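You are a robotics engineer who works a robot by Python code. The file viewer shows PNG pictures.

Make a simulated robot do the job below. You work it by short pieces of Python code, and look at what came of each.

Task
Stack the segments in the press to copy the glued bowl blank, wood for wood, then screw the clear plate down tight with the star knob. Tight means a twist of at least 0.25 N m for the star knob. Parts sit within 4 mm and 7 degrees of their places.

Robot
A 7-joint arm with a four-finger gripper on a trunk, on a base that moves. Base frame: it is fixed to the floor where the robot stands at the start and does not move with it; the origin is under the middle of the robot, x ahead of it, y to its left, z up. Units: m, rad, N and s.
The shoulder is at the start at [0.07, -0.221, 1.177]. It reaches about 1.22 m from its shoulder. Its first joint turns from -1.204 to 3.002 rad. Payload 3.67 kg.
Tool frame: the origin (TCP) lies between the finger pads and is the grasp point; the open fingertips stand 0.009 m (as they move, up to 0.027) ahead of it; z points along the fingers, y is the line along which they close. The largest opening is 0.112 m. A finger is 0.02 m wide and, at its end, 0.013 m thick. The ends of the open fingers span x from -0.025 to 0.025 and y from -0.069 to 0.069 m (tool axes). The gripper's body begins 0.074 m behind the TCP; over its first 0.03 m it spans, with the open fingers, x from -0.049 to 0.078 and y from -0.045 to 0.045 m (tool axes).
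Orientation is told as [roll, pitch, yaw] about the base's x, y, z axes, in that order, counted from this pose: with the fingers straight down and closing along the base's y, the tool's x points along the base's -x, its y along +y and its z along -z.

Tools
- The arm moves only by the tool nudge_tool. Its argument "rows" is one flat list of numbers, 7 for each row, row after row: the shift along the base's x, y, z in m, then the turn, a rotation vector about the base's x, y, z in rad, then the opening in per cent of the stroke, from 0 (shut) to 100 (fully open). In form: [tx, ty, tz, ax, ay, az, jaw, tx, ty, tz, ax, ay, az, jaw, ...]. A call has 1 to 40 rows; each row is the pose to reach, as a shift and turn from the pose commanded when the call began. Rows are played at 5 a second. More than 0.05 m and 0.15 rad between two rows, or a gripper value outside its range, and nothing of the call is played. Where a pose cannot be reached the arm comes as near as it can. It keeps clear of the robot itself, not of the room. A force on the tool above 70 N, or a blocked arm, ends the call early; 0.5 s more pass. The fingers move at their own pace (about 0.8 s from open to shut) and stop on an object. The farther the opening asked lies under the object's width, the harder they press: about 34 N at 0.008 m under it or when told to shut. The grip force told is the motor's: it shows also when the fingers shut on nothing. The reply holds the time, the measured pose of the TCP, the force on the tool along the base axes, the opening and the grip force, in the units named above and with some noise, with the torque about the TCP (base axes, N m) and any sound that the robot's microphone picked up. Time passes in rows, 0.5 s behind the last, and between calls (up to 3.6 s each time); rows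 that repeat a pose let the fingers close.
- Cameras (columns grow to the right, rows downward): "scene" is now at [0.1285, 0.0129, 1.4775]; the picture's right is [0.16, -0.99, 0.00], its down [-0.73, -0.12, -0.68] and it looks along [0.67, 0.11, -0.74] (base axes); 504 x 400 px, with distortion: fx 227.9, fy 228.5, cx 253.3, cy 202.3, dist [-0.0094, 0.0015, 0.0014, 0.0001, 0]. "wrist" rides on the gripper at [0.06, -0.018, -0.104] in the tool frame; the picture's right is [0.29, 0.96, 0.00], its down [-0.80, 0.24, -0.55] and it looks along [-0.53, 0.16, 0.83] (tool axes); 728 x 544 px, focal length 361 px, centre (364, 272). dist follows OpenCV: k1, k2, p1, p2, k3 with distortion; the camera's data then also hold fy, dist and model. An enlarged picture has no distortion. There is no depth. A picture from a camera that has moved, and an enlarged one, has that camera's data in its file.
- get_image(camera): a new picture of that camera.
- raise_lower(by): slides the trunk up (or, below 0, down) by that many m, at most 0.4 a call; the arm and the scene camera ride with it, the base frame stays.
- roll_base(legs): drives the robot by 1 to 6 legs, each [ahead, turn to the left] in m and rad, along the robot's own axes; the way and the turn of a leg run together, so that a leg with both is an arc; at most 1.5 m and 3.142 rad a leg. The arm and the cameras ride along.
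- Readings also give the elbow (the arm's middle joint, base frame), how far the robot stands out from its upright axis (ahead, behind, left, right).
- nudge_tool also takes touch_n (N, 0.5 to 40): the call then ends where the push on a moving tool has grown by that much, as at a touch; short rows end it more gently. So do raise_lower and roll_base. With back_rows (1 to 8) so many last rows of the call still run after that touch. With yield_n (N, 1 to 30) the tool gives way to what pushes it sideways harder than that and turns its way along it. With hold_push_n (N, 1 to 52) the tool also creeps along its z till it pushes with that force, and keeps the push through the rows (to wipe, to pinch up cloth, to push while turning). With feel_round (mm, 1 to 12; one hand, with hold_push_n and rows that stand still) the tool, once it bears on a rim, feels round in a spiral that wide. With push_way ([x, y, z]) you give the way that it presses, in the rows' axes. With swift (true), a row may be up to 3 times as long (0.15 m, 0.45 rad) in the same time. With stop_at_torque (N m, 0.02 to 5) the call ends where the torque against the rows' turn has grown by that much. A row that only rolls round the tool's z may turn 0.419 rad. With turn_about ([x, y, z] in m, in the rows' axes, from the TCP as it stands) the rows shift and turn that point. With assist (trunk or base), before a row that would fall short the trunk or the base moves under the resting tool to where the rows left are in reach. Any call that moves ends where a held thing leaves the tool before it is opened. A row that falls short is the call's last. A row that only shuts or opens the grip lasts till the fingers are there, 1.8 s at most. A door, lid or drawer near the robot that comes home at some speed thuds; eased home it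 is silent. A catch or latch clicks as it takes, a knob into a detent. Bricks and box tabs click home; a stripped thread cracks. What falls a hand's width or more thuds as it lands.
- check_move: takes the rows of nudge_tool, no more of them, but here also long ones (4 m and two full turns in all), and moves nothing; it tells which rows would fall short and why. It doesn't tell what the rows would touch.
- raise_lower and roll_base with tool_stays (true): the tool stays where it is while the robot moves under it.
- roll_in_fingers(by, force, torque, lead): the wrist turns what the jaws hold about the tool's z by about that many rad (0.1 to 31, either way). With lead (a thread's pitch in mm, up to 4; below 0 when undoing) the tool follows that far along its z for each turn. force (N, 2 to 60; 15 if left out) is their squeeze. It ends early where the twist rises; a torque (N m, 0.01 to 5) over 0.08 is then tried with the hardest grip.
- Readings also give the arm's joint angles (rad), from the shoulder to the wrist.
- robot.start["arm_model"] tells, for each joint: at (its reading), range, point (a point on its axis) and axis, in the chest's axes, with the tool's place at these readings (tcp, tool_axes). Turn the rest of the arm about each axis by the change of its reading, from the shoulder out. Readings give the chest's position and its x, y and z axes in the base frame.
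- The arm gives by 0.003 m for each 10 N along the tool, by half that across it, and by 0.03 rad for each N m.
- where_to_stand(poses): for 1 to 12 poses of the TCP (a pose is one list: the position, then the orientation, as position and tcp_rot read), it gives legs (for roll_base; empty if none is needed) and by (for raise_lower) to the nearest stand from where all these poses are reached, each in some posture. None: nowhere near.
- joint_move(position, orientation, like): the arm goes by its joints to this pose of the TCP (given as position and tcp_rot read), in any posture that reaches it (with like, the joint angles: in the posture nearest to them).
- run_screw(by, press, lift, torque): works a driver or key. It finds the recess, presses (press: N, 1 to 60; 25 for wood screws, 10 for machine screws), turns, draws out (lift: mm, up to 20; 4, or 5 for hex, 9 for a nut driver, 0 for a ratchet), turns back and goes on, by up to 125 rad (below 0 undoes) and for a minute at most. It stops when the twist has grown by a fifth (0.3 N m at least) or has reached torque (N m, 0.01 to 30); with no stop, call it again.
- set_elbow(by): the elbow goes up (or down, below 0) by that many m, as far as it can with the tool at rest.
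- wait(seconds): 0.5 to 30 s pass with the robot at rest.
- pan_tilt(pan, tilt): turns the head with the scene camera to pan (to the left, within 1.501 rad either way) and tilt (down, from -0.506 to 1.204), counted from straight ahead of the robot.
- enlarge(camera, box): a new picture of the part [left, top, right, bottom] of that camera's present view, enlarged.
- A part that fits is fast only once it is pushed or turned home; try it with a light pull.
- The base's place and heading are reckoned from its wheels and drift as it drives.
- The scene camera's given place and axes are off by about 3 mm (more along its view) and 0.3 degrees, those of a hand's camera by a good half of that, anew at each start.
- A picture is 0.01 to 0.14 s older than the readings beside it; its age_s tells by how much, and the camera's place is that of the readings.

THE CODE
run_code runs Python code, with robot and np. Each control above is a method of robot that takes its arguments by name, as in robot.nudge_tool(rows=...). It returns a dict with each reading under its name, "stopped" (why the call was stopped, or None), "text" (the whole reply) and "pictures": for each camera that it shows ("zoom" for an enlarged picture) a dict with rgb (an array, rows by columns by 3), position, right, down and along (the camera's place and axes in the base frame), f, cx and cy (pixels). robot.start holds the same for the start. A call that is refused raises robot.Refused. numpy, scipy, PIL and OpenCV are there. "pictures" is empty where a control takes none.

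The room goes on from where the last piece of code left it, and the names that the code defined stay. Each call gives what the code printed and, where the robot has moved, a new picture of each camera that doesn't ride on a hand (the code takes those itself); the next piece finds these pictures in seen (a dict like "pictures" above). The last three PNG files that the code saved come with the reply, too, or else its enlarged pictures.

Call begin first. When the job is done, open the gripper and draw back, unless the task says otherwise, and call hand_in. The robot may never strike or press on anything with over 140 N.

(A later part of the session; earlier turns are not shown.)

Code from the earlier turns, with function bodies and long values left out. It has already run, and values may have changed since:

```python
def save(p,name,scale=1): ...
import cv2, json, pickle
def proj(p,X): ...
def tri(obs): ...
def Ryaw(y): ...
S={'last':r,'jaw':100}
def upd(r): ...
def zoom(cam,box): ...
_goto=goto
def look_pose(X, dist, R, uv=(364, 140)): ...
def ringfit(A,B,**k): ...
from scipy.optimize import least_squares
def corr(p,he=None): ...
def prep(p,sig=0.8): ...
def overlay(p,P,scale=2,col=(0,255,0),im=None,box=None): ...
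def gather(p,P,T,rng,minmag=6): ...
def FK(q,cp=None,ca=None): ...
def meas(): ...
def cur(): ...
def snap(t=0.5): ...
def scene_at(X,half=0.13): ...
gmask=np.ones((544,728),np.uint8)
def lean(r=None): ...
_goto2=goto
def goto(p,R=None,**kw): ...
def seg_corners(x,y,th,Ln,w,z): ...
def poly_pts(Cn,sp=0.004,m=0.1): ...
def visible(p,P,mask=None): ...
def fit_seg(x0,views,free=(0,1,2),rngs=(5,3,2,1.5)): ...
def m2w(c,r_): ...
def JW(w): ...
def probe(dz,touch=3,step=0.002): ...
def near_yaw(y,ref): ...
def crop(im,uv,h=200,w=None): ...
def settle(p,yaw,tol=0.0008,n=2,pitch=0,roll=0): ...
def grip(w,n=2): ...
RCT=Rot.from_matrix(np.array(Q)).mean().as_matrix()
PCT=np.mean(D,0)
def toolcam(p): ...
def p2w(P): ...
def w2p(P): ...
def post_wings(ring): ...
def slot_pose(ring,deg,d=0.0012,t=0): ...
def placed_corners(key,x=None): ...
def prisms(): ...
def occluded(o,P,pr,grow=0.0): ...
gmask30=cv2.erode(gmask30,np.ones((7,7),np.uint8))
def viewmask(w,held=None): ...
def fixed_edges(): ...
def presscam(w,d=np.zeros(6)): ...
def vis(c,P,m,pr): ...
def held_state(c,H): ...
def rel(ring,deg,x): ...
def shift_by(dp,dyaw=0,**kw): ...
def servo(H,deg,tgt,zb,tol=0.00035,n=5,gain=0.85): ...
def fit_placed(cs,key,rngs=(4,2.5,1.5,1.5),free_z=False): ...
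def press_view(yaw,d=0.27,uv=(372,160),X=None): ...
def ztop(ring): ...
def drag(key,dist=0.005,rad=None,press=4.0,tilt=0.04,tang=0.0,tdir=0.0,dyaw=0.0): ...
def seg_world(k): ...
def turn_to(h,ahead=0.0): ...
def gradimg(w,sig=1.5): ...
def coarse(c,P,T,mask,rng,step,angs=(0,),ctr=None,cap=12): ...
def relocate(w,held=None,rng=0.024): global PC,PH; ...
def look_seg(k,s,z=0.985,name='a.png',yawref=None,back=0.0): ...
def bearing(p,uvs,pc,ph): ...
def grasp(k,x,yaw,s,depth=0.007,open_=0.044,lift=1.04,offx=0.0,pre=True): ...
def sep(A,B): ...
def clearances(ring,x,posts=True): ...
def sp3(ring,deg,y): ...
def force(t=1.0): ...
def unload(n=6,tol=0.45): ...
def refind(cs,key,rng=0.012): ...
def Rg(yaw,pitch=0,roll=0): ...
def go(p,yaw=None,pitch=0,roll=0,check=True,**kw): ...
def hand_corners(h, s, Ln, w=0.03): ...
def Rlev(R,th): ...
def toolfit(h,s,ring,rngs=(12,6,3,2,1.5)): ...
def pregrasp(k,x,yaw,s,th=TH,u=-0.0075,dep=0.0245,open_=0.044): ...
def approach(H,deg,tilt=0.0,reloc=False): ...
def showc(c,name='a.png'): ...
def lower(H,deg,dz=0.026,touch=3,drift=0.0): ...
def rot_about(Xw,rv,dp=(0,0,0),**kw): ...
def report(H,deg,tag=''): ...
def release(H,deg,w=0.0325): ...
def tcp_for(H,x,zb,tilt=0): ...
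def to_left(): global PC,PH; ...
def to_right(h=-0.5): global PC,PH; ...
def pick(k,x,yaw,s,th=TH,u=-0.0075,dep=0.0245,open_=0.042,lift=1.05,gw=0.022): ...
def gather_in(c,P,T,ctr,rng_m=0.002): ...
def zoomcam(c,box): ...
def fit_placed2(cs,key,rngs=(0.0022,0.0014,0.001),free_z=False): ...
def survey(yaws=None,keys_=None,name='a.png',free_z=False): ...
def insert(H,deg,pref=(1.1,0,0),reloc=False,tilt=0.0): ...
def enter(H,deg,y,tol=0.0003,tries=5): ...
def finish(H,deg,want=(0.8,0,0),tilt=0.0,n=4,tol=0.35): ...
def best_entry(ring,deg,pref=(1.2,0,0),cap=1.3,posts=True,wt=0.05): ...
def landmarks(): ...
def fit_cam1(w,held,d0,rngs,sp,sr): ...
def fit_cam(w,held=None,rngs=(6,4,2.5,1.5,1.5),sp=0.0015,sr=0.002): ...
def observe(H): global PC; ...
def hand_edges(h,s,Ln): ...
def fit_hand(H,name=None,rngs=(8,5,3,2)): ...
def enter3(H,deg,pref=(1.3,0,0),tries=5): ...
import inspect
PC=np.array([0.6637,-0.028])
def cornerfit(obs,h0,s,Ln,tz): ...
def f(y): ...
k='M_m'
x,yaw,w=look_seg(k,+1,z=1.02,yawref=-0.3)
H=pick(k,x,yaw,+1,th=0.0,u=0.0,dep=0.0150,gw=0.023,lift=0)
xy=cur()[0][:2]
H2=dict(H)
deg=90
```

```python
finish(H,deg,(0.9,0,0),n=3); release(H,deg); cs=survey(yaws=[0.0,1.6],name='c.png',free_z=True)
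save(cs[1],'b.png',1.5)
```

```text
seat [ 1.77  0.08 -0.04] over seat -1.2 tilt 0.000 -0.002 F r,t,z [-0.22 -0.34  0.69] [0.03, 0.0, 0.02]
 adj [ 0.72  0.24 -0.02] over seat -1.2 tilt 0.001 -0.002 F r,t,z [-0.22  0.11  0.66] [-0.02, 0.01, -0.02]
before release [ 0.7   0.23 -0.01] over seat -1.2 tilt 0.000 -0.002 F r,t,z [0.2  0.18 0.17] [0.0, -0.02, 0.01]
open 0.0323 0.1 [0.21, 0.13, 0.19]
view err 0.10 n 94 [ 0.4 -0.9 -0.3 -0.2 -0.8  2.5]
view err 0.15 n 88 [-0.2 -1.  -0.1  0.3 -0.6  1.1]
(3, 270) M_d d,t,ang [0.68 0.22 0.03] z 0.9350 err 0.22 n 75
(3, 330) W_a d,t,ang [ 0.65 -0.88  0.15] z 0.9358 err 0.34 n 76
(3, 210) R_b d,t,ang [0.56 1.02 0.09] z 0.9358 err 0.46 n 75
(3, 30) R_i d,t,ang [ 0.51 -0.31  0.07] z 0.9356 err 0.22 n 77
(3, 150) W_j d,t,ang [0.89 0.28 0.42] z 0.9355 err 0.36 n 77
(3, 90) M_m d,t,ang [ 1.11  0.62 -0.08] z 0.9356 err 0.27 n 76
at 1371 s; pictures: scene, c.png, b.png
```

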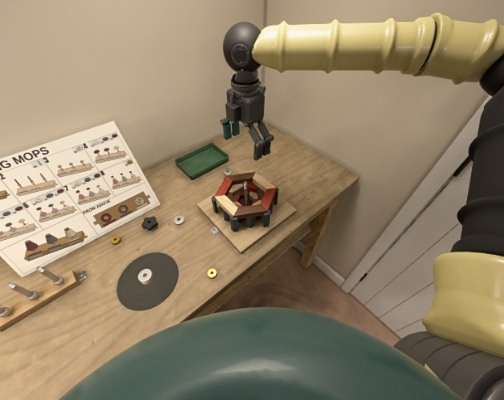

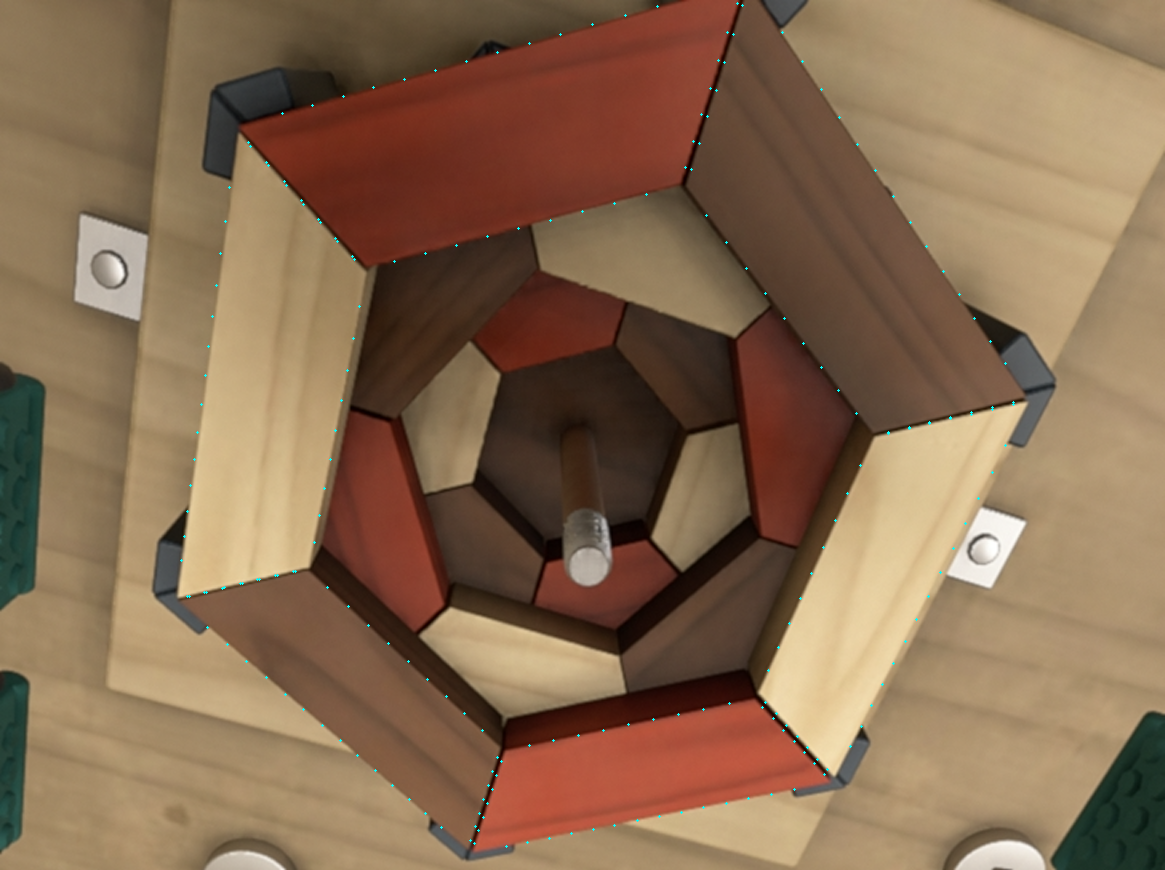

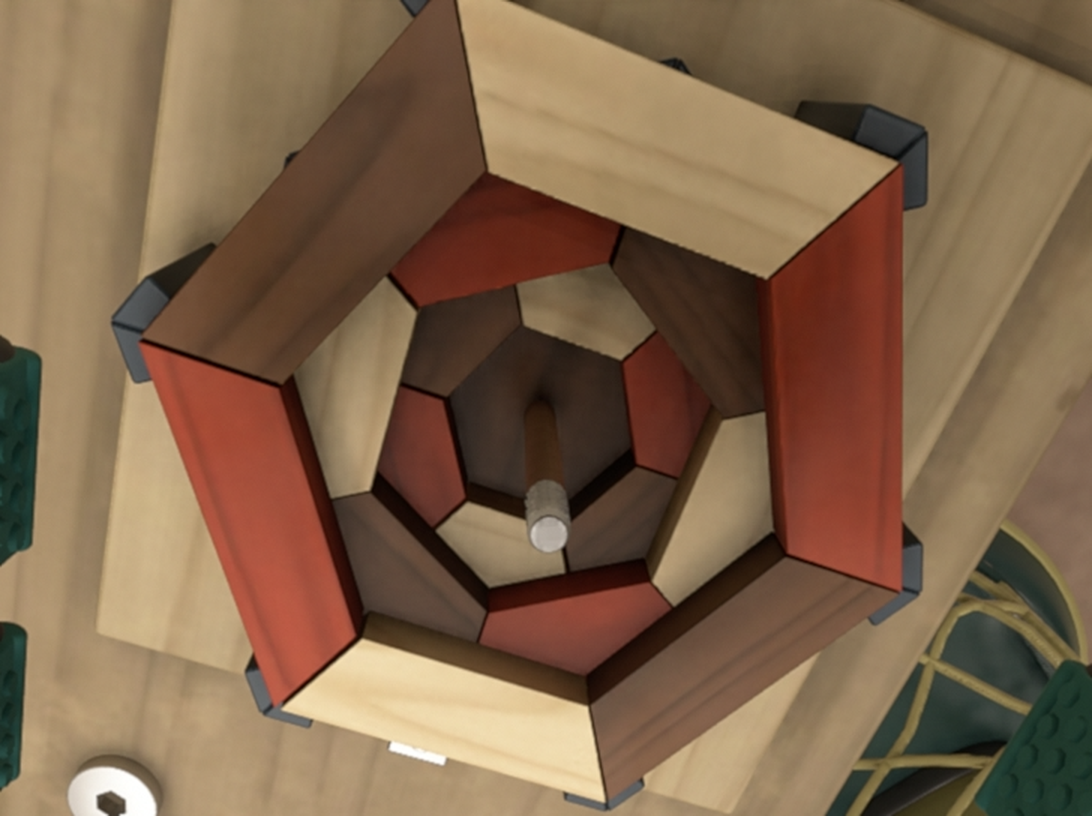

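```python
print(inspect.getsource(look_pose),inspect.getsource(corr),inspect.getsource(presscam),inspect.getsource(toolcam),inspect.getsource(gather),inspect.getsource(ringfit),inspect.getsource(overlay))
XP=p2w([-0.012,0.366,0.87])[0]; print(XP)
PV=[]
for i,yw in enumerate([1.5,0.0]):
    p=look_pose(XP,0.27,Ryaw(yw),uv=(372,170)); print(p)
    go([p[0],p[1],max(p[2],1.04)],yw,jaw=100,v=False,step=0.03); w=snap(); z=zoom('wrist',[230,40,510,300]); PV.append((w,z)); save(z,'ab'[i]+'.png',1.4)
```

```text
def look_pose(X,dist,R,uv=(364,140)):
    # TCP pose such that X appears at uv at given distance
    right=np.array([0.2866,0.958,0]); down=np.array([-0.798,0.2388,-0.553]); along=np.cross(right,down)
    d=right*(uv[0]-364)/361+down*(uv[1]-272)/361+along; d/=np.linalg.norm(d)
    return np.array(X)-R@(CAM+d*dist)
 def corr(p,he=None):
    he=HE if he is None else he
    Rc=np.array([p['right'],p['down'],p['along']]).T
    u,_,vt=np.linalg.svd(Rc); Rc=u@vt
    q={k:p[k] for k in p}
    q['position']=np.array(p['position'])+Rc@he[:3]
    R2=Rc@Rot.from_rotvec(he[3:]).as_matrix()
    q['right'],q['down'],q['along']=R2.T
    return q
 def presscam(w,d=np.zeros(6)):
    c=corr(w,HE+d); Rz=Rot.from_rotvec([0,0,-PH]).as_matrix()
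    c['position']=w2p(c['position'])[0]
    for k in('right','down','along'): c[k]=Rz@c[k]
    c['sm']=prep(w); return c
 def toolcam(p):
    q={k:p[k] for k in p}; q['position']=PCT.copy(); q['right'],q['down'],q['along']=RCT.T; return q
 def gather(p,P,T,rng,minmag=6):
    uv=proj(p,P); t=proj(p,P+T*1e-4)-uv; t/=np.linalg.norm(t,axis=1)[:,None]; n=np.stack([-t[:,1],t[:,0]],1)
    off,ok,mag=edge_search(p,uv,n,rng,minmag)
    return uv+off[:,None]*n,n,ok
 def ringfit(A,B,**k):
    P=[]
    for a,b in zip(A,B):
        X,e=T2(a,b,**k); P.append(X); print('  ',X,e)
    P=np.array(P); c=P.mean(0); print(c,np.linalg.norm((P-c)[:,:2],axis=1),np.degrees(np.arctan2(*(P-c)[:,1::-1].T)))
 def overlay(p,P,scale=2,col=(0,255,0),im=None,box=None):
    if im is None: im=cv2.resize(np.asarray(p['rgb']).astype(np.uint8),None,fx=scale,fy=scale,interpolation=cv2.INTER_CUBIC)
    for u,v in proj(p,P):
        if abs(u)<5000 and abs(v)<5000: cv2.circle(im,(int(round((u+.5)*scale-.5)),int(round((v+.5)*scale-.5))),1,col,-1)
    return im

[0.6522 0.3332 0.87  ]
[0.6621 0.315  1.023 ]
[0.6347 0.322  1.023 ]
at 1378 s; pictures: scene, a.png, b.png
```

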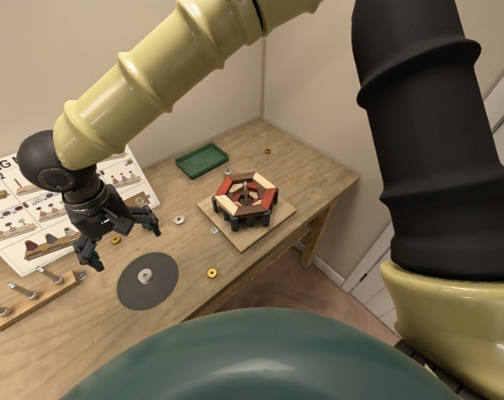

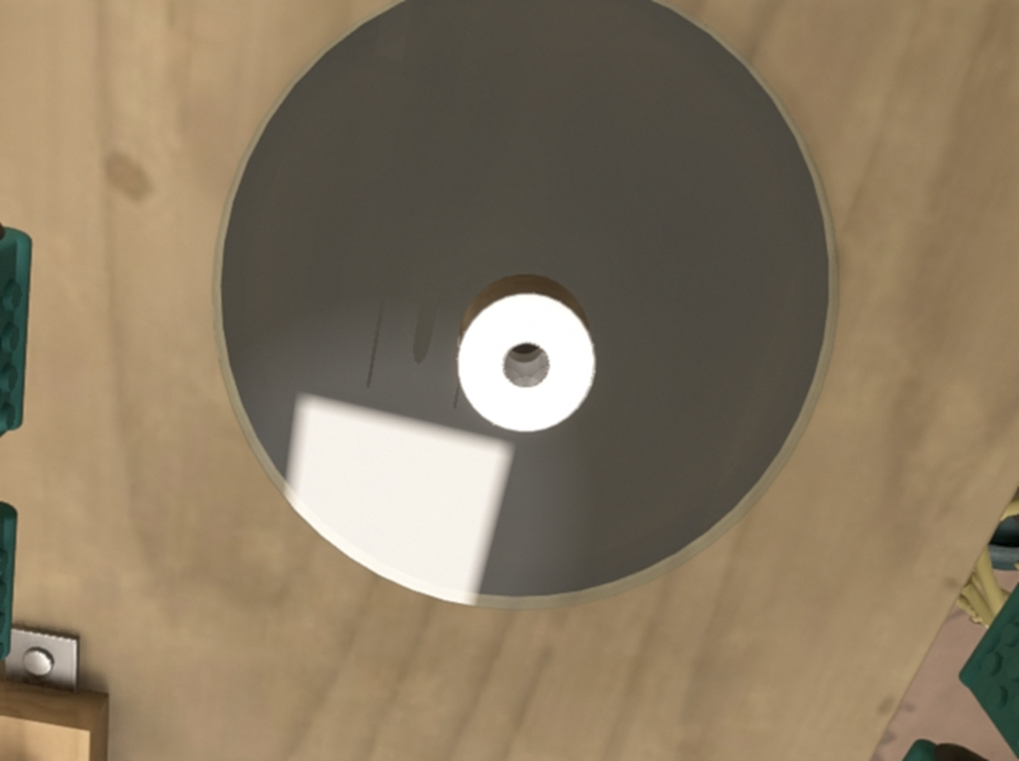

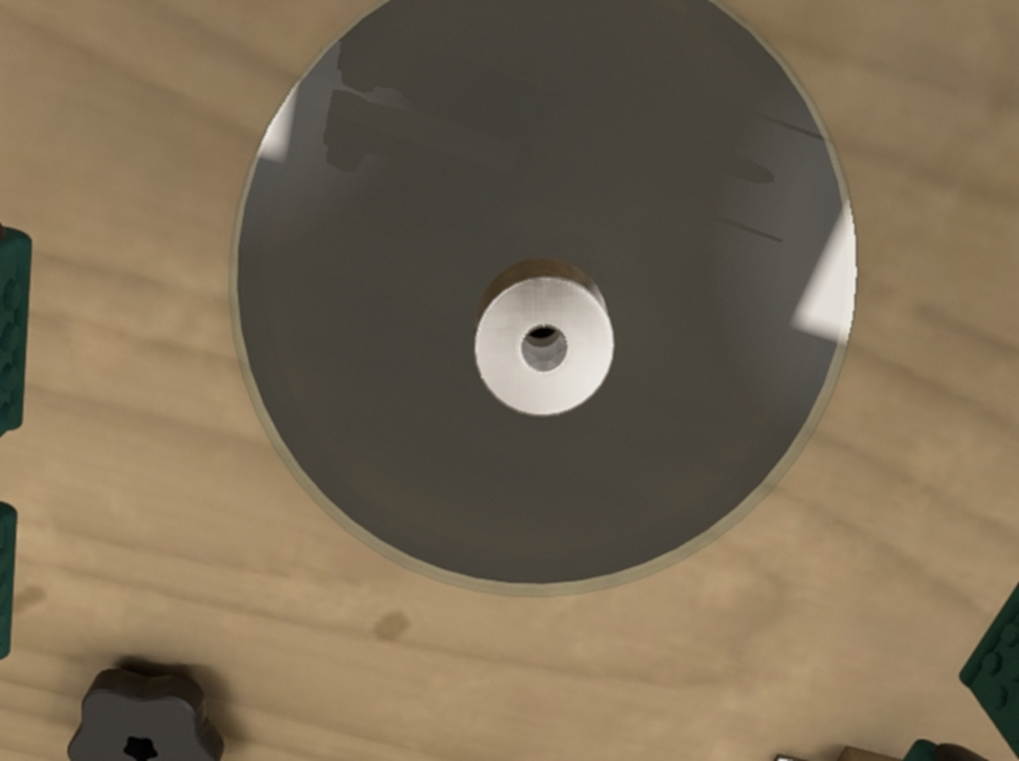

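```python
def circ(X,r,n=48,a0=0,a1=2*np.pi,R=np.eye(3)):
    a=a0+(a1-a0)*(np.arange(n)+0.5)/n; E=np.stack([np.cos(a),np.sin(a),0*a],1); T=np.stack([-np.sin(a),np.cos(a),0*a],1)
    return np.array(X)+r*E@R.T,T@R.T
def fit_circ(cs,X,r,free=(0,1,2,3),rngs=(8,4,2),n=48,minmag=4,sel=None,verbose=True):
    y=np.r_[X,r].astype(float); free=list(free)
    for rng in rngs:
        G=[]
        for c in cs:
            P,T=circ(y[:3],y[3],n); q,nn,ok=gather(c,P,T,rng,minmag); 
            if sel is not None: ok&=sel(c,P)
            G.append((q,nn,ok))
        def f(v):
            yy=y.copy(); yy[free]=v; P,T=circ(yy[:3],yy[3],n); e=np.concatenate([((proj(c,P[ok])-q[ok])*nn[ok]).sum(1) for c,(q,nn,ok) in zip(cs,G)])
            return np.sign(e)*np.sqrt(2*(np.sqrt(1+e*e)-1))
        s=least_squares(f,y[free],x_scale=1e-3); y[free]=s.x
    if verbose: print('circle',y.round(5),'err %.2f'%np.median(abs(s.fun)),[int(g[2].sum()) for g in G])
    return y
def cz_(z,s=0.9):
    c=corr(z); c['sm']=prep(z,s); return c
cs=[cz_(z) for w,z in PV]
X,e=tri([(cs[0],526/1.4,363/1.4),(cs[1],544/1.4,346/1.4)]); print(X,e)
hub=fit_circ(cs,X,0.018,rngs=(6,3,2)); hole=fit_circ(cs,hub[:3],0.006,rngs=(4,2),n=24)
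rim=fit_circ(cs,np.r_[hub[:2],0.849],0.088,rngs=(12,6,3),n=90)
for i,c in enumerate(cs):
    im=None
    for y in (hub,hole,rim): im=overlay(c,circ(y[:3],y[3])[0],1.4,im=im)
    save({'rgb':im},'ab'[i]+'.png')
```

```text
[0.6499 0.3367 0.8732] [array([-0.4,  0.6]), array([-0.5, -0.5])]
circle [0.65   0.3366 0.8749 0.0175] err 0.35 [48, 48]
circle [0.65   0.3367 0.875  0.0057] err 0.38 [24, 24]
circle [0.6495 0.3372 0.8468 0.0835] err 0.66 [37, 64]
at 1378 s; pictures: a.png, b.png
```

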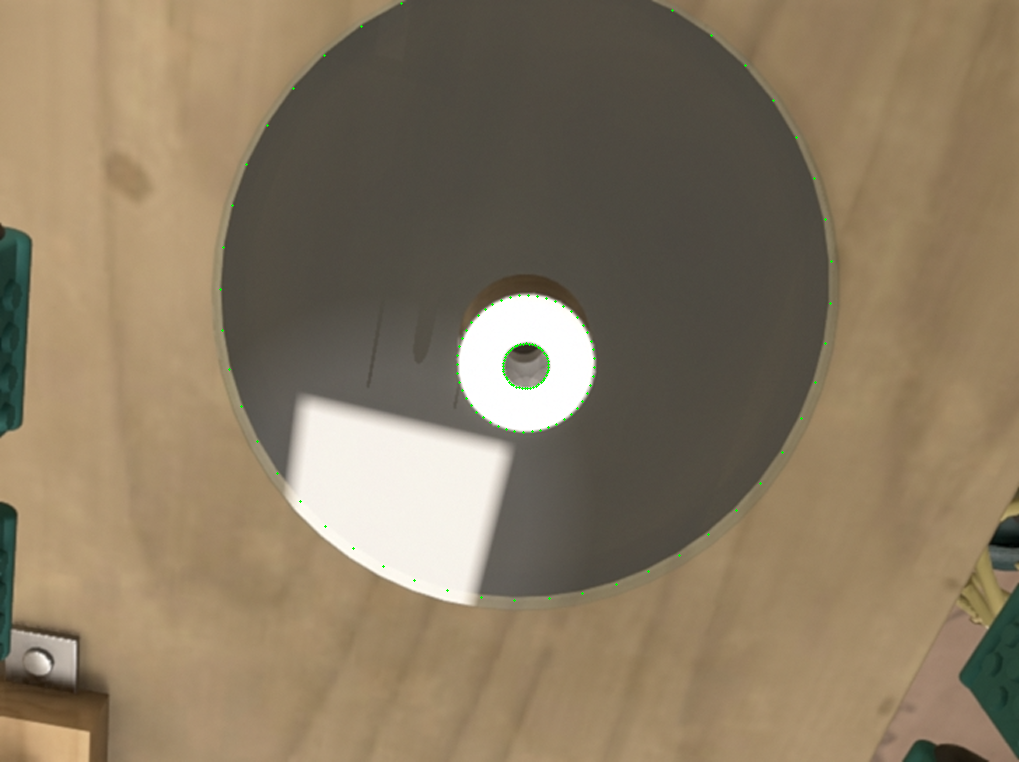

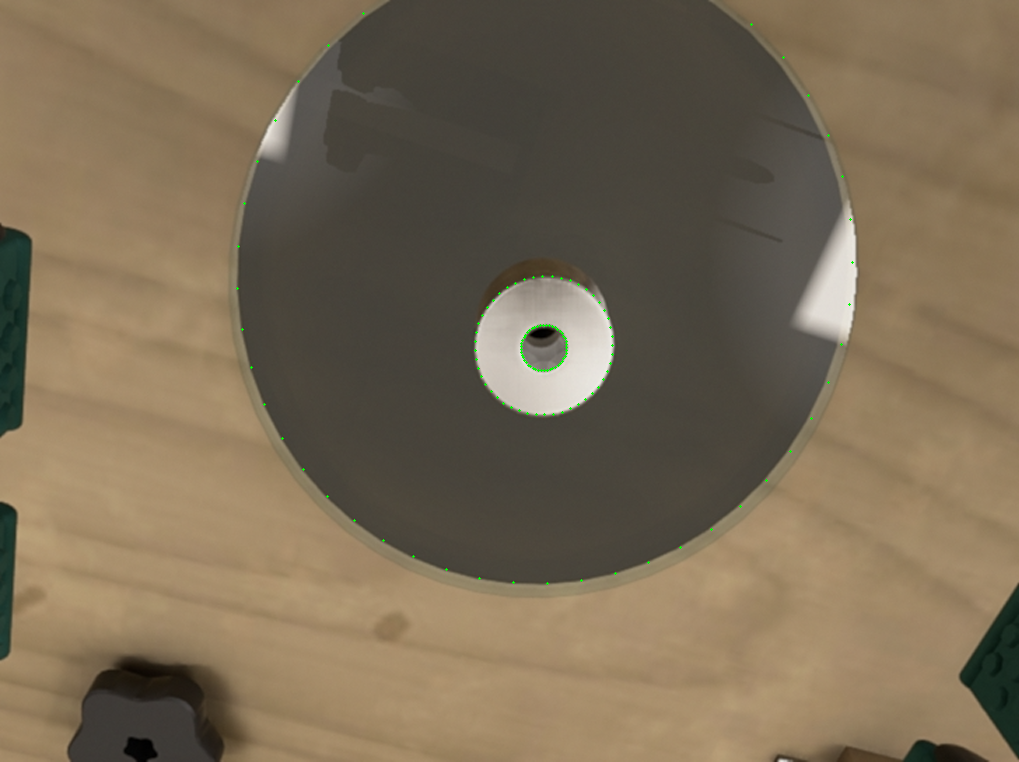

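```python
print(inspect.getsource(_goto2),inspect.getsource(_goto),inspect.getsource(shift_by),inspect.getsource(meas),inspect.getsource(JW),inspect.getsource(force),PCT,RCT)
YP=1.2
go([hub[0],hub[1],0.96],YP,jaw=JW(0.05),v=False,step=0.02)
r=go([hub[0],hub[1],0.912],YP,v=False,step=0.008,touch_n=4,hold=1)
def toolzoom(box=(280,90,480,330)):
    upd(robot.wait(seconds=0.5)); z=zoom('wrist',box); t=toolcam(z); t['sm']=prep(z,0.9); return t
t=toolzoom(); print(meas()[0],S['last']['gripper_width'])
yh=fit_circ([t],[0,0,meas()[0][2]-0.8735],0.0175,free=(0,1,2),rngs=(14,8,4,2))
im=overlay(t,circ(yh[:3],yh[3])[0],1.4); im=overlay(t,circ(yh[:3],0.0057)[0],1.4,im=im); save({'rgb':im},'a.png')
```

```text
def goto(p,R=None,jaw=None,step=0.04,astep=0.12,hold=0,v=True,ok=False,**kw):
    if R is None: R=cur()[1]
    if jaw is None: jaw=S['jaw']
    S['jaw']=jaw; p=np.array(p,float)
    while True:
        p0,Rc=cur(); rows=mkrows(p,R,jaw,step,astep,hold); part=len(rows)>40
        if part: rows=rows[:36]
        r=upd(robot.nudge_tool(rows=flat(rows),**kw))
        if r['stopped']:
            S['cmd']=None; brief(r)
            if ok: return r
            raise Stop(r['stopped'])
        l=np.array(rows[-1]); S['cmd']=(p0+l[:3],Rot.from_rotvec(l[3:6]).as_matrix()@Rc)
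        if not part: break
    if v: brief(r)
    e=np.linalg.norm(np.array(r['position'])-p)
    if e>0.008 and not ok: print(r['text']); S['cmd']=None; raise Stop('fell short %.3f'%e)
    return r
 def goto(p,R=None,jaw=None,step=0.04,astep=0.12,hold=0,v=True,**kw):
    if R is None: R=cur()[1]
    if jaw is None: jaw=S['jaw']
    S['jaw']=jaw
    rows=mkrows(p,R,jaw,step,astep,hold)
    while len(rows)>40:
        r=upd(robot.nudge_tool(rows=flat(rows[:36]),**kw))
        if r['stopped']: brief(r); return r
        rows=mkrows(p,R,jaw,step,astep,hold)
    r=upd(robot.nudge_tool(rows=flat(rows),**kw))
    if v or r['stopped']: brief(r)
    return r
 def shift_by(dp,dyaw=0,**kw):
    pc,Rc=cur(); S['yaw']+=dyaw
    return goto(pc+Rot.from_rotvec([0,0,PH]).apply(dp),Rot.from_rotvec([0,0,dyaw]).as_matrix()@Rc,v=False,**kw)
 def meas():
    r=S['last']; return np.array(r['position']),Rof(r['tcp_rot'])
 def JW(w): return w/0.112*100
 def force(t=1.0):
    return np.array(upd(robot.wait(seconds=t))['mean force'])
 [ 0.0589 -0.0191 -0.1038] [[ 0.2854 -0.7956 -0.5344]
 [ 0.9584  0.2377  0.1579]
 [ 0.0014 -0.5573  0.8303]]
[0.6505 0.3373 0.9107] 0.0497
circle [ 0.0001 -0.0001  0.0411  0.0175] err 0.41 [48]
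at 1384 s; pictures: scene, a.png
```

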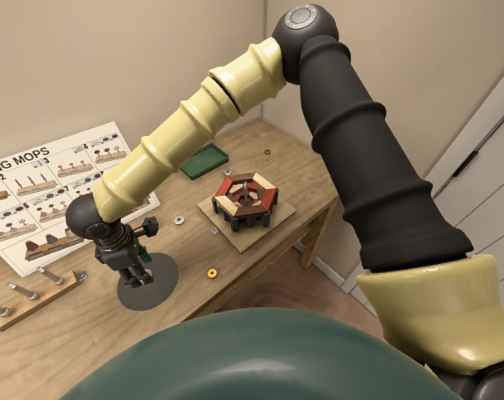

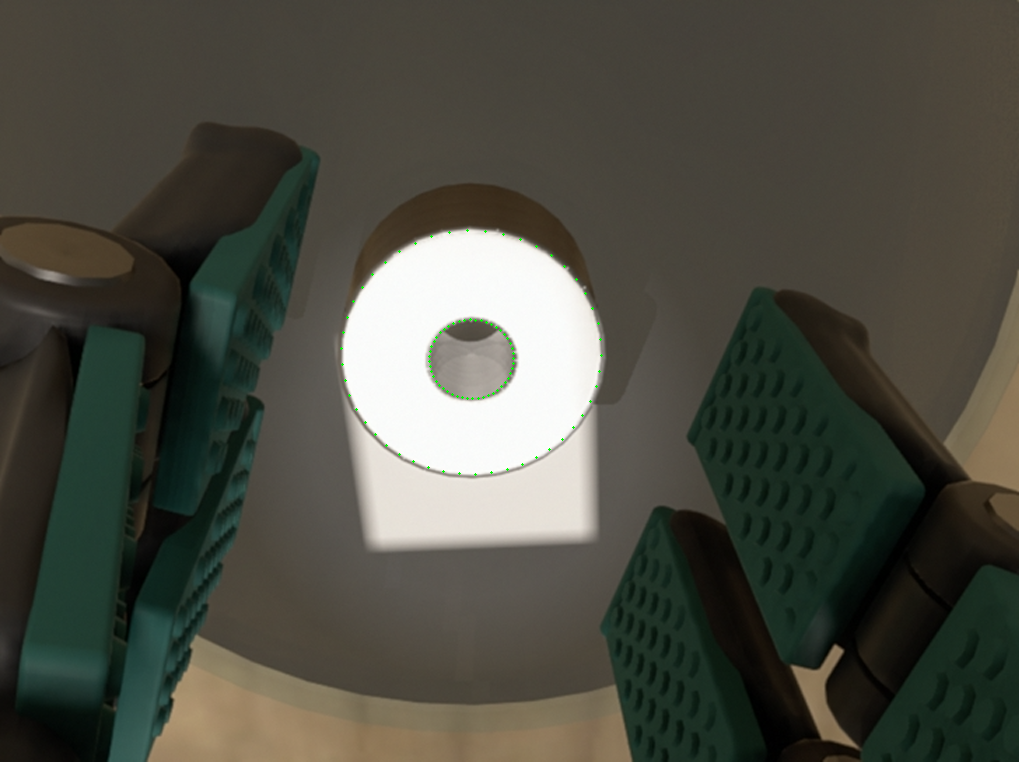

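```python
zn=zoom('wrist',(280,90,480,330)); cn=cz_(zn)
hub2=fit_circ(cs+[cn],[0.650,0.3366,0.868],0.018,rngs=(8,4,2,2)); hole2=fit_circ(cs+[cn],hub2[:3],0.006,rngs=(4,2),n=24)
for zb in (0.845,0.848,0.851,0.854,0.857):
    uv=proj(cn,circ([hub2[0],hub2[1],zb],hub2[3],200)[0])*1.4; print(zb,uv[:,1].min())
print('top',(proj(cn,circ(hub2[:3],hub2[3],200)[0])*1.4)[:,1].min())
save(scene_at([hub[0],hub[1],0.86],0.1),'b.png',2)
```

```text
circle [0.6507 0.3368 0.8684 0.0177] err 0.49 [12, 18, 47]
circle [0.6506 0.3369 0.8684 0.0061] err 0.36 [6, 8, 24]
0.845 180.35897160877204
0.848 186.12620850409817
0.851 192.07147229114372
0.854 198.20313537048193
0.857 204.53010349621852
top 230.56139393174064
at 1384 s; pictures: b.png
```

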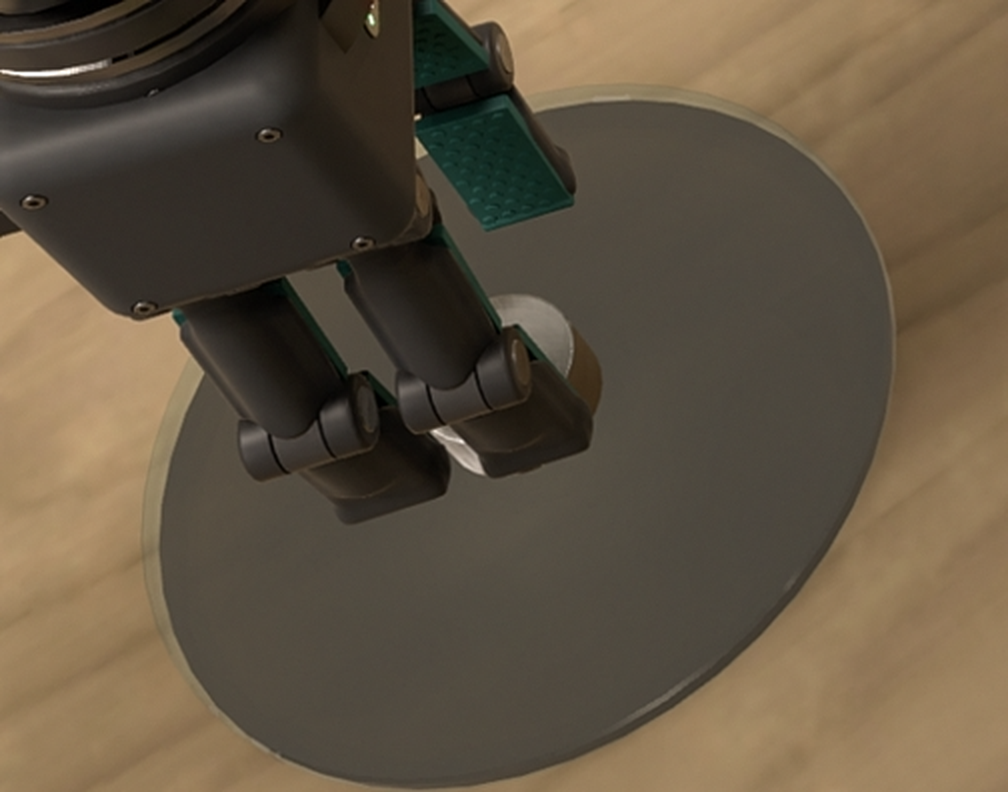

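```python
pc,Rc=cur(); goto([pc[0],pc[1],0.885],Rc,jaw=JW(0.044),step=0.005,touch_n=4,v=False)
r=goto([pc[0],pc[1],0.868],Rc,step=0.001,touch_n=2.5,ok=True,v=False); zt=meas()[0][2]; print('touch z',zt,force())
goto([pc[0],pc[1],zt+0.003],Rc,step=0.002,v=False)
t=toolzoom(); yh=fit_circ([t],[0,0,meas()[0][2]-0.8675],0.0177,free=(0,1,2),rngs=(14,8,4,2))
if np.abs(yh[:2]).max()>0.0008 and np.abs(yh[:2]).max()<0.004:
    pc,Rc=cur(); goto(pc+Rc@[yh[0],yh[1],0],Rc,step=0.002,v=False)
r=grip(0.024); print(r['gripper_width'],r['grip_force'],r['position'],force())
t=toolzoom(); save(t,'a.png',1.4)
```

```text
t 1388.6 p [0.6505 0.3367 0.8751] rot [ 0.003 -0.005  1.194] F [1.2, 0.3, 1.3] T [-0.01, -0.02, 0.0] w 0.0436 g 0.1 stop: stopped in row 12: the force on the tool changed by as much as was asked; the commanded pose now lies on the row's line, as far along as the tool got
touch z 0.8751 [-0.06  0.07  0.54]
circle [-0.0016  0.0005  0.0098  0.0177] err 0.32 [45]
0.0334 31.7 [0.6513, 0.3384, 0.8798] [-0.07 -0.12  0.87]
at 1394 s; pictures: scene, a.png
```

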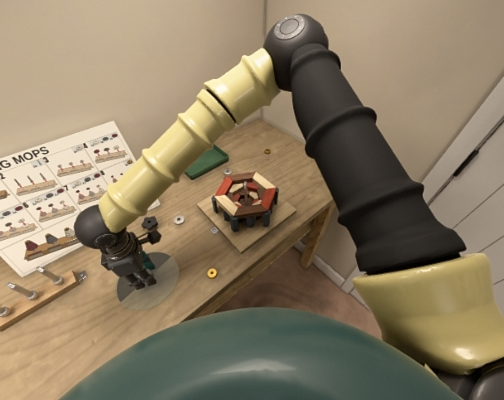

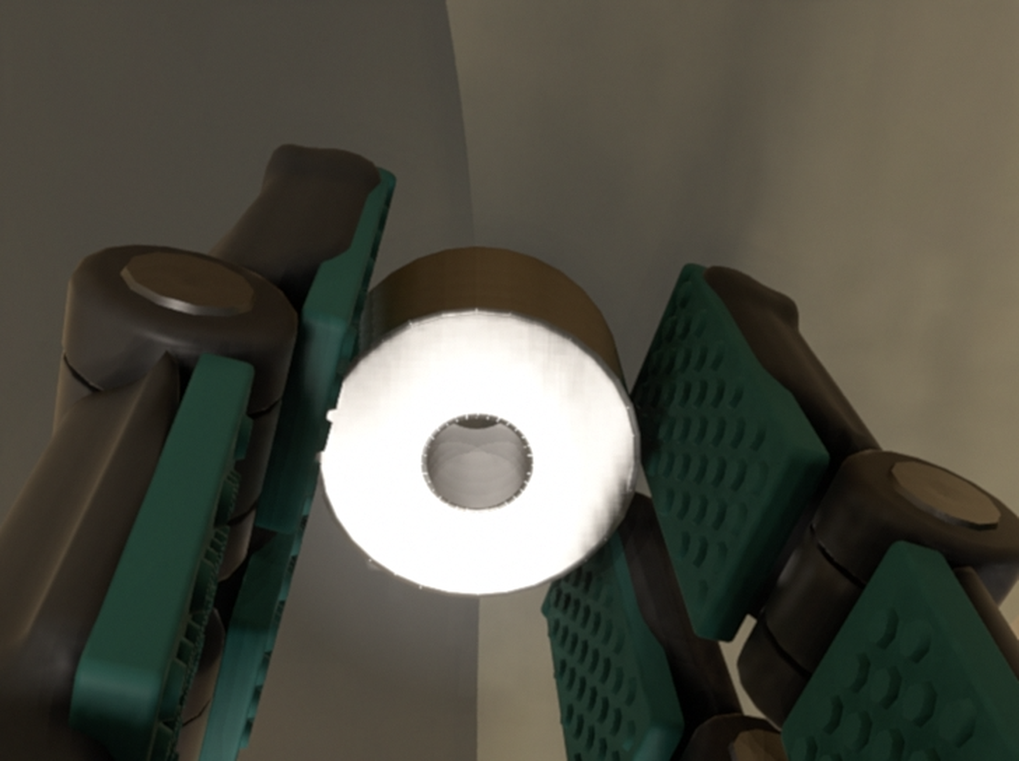

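```python
pc,Rc=cur(); goto([pc[0],pc[1],0.895],Rc,step=0.003,v=False); print(force(),S['last']['ft_torque'])
goto([pc[0],pc[1],1.0],Rc,step=0.008,v=False); print(force(),S['last']['ft_torque'],S['last']['gripper_width'],S['last']['tcp_rot'])
t=toolzoom((290,130,460,300)); yh=fit_circ([t],[0,0,0.011],0.0177,free=(0,1,2),rngs=(14,8,4,2)); yo=fit_circ([t],yh[:3],0.006,free=(0,1,3),rngs=(6,4,2))
im=overlay(t,circ(yh[:3],yh[3])[0],1.4); im=overlay(t,circ(yo[:3],yo[3])[0],1.4,im=im); save({'rgb':im},'a.png')
w=snap(); save(w,'b.png',1.5); save(scene_at(meas()[0]-[0,0,0.02],0.12),'c.png',2)
```

```text
[-0.12 -0.04 -2.44] [-0.02, 0.01, -0.01]
[ 0.02 -0.09 -2.75] [-0.01, 0.0, -0.01] 0.0334 [-0.005, 0.0, 1.2]
circle [0.0003 0.0003 0.011  0.0177] err 0.31 [40]
circle [0.0004 0.0003 0.011  0.0063] err 0.34 [46]
at 1401 s; pictures: scene, a.png, b.png, c.png
```

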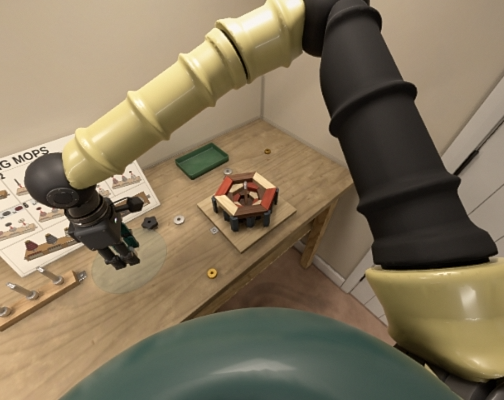

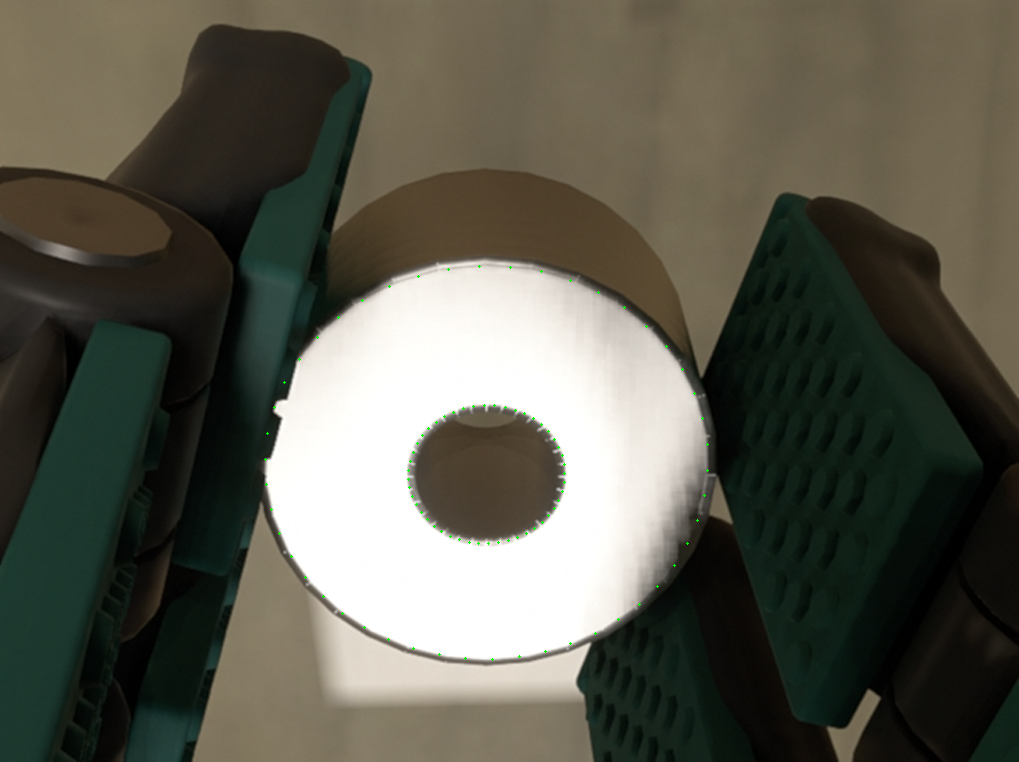

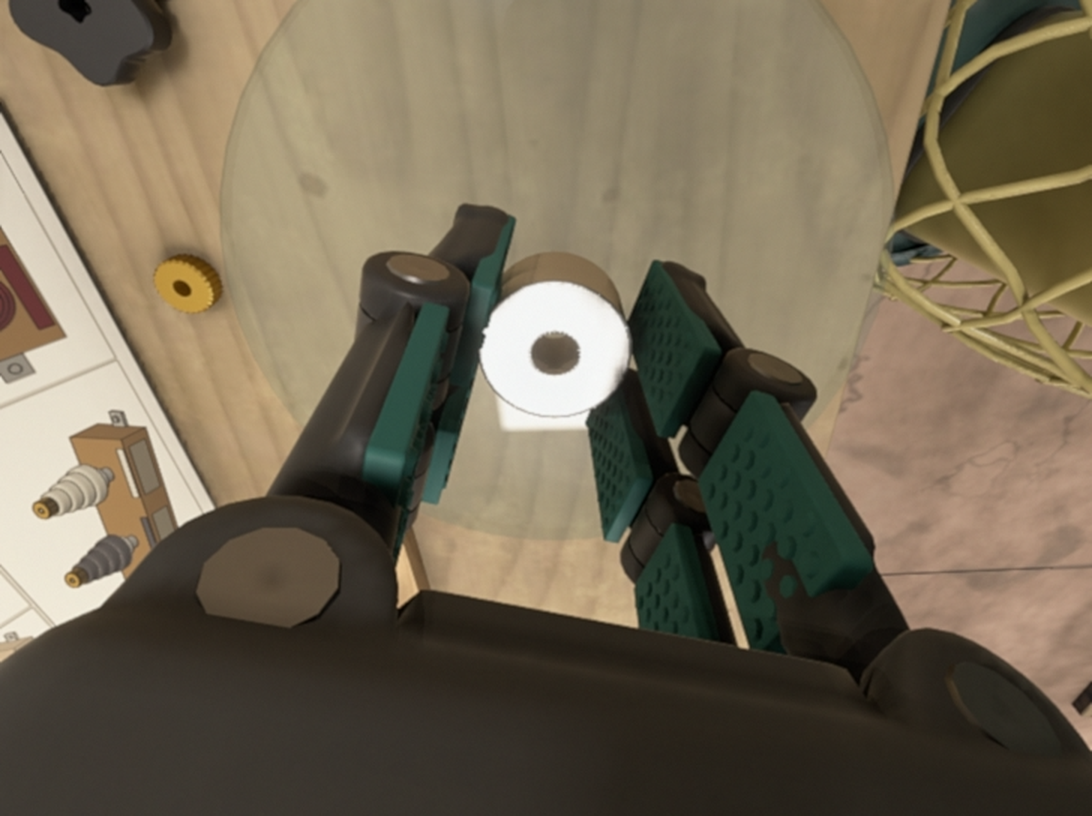

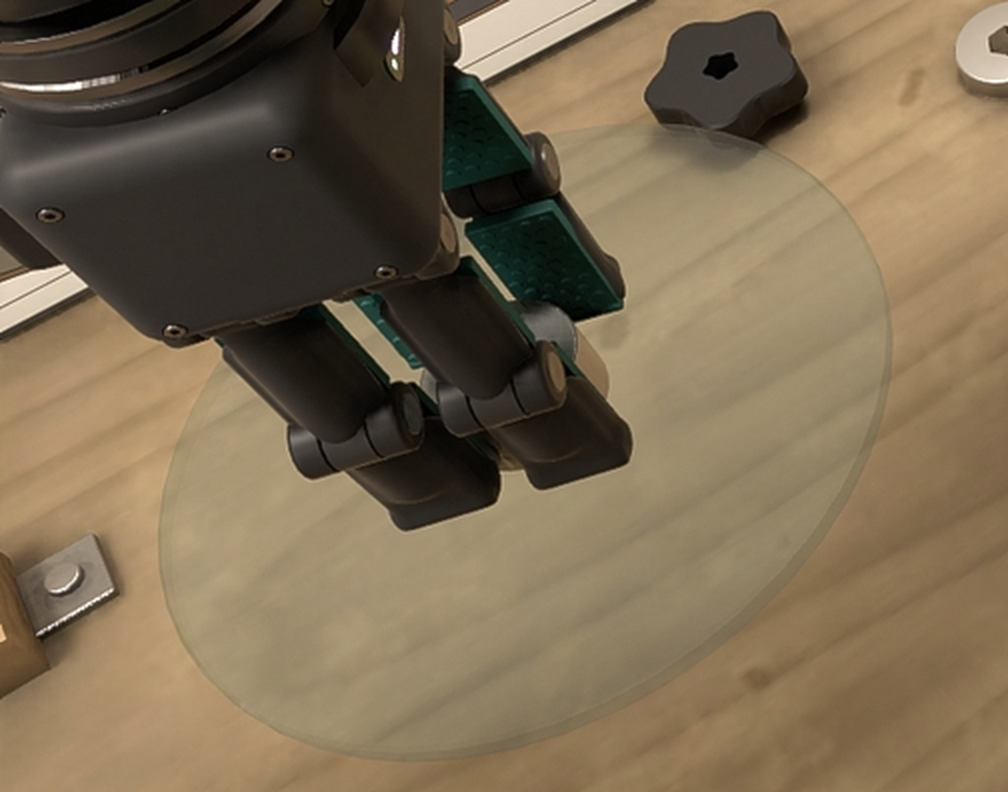

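```python
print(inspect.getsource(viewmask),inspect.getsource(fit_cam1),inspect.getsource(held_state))
HUBT=yh[:3].copy(); HP=np.vstack([circ(HUBT,0.0185,12)[0],circ(HUBT+[0,0,0.02],0.0185,12)[0]])
pc,Rc=cur(); goto([pc[0],pc[1],1.085],Rc,step=0.01,v=False)
r=go([PC[0],PC[1],1.085],YP,step=0.02,v=False,hold=2); print(r['elbow'],r['joint angles'],lean())
w=snap(); save(w,'b.png',1.5)
```

```text
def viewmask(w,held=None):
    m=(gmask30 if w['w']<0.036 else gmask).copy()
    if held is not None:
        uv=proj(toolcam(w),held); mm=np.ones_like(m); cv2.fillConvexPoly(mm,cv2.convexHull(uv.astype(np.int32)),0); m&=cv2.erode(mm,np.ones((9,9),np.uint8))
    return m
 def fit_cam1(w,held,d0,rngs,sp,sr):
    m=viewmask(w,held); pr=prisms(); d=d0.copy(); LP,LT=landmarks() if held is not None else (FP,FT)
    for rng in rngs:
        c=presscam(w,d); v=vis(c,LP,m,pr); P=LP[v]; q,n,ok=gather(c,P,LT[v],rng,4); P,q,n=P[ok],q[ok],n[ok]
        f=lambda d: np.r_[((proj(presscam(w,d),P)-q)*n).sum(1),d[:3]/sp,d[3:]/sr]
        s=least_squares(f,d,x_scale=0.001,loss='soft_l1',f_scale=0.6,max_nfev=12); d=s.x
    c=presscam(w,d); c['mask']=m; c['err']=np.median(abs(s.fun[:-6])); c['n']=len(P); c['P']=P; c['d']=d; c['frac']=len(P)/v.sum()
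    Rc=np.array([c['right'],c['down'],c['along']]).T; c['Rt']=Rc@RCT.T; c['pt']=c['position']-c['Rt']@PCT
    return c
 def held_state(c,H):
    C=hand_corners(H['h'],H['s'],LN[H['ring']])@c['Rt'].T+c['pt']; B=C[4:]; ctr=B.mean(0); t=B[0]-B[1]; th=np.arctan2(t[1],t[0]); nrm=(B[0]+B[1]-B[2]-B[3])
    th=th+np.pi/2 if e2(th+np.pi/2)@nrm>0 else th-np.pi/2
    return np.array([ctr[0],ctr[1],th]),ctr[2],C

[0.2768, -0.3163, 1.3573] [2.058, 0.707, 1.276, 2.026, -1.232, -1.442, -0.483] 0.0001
at 1409 s; pictures: scene, b.png
```

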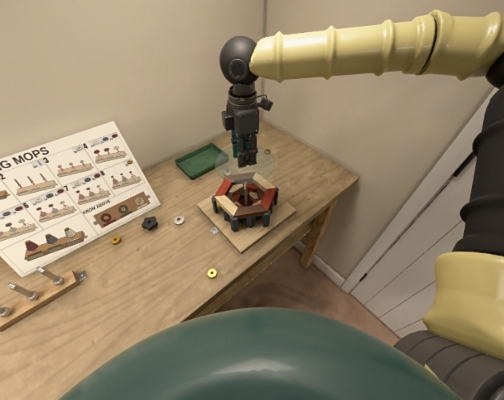

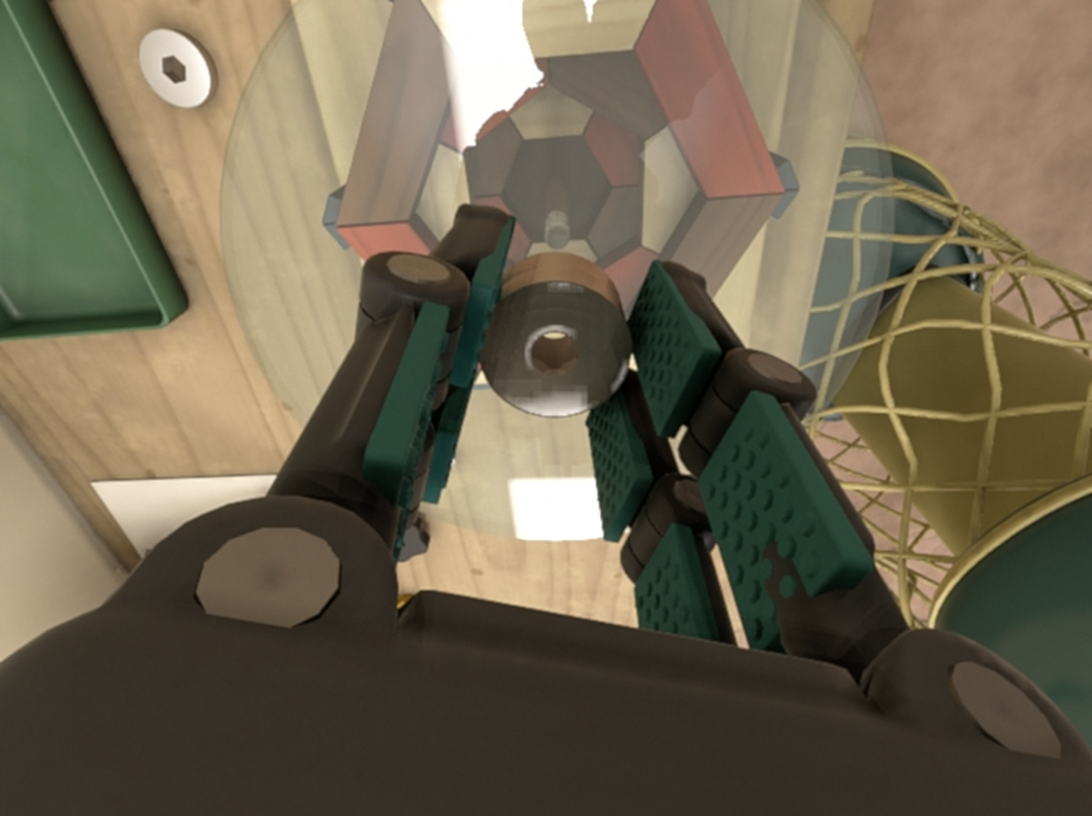

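```python
pc,Rc=cur(); r=upd(robot.set_elbow(by=0.15)); print(r['stopped'],r['elbow'],r['position'],r['joint angles']); S['cmd']=None
goto([PC[0],PC[1],1.085],Rg(YP),step=0.01,v=False,hold=1)
def viewmask(w,held=None):
    m=(gmask30 if w['w']<0.036 else gmask).copy()
    if 0.031<w['w']<0.036: m=cv2.erode(m,np.ones((13,13),np.uint8))
    if held is not None:
        uv=proj(toolcam(w),held); mm=np.ones_like(m); cv2.fillConvexPoly(mm,cv2.convexHull(uv.astype(np.int32)),0); m&=cv2.erode(mm,np.ones((9,9),np.uint8))
    return m
w=snap(); c=fit_cam(w,HP); print(c['err'],c['n'],c['frac'],c['d']*1000,'tcp',c['pt'],'z axis',c['Rt'][:,2])
z=zoom('wrist',[330,110,410,190]); cz=presscam(z,c['d']); cz['sm']=prep(z,1.5)
rod=fit_circ([cz],[0,0,0.9777],0.0047,free=(0,1,3),rngs=(14,8,4),n=32,minmag=0.5)
save({'rgb':overlay(cz,circ(rod[:3],rod[3],32)[0],1.4)},'b.png'); showc(c)
```

```text
None [0.269, -0.2279, 1.5034] [0.6618, -0.0334, 1.0861] [2.436, 0.52, 0.798, 2.026, -0.96, -1.098, -0.667]
0.22004181660494218 111 0.9487179487179487 [-0.4831 -1.0564  0.8053 -0.0893 -0.5413  0.7026] tcp [-0.0005 -0.0001  1.0853] z axis [ 0.005  -0.0012 -1.    ]
circle [-0.0003  0.0001  0.9777  0.0041] err 0.63 [32]
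at 1411 s; pictures: scene, b.png, a.png
```

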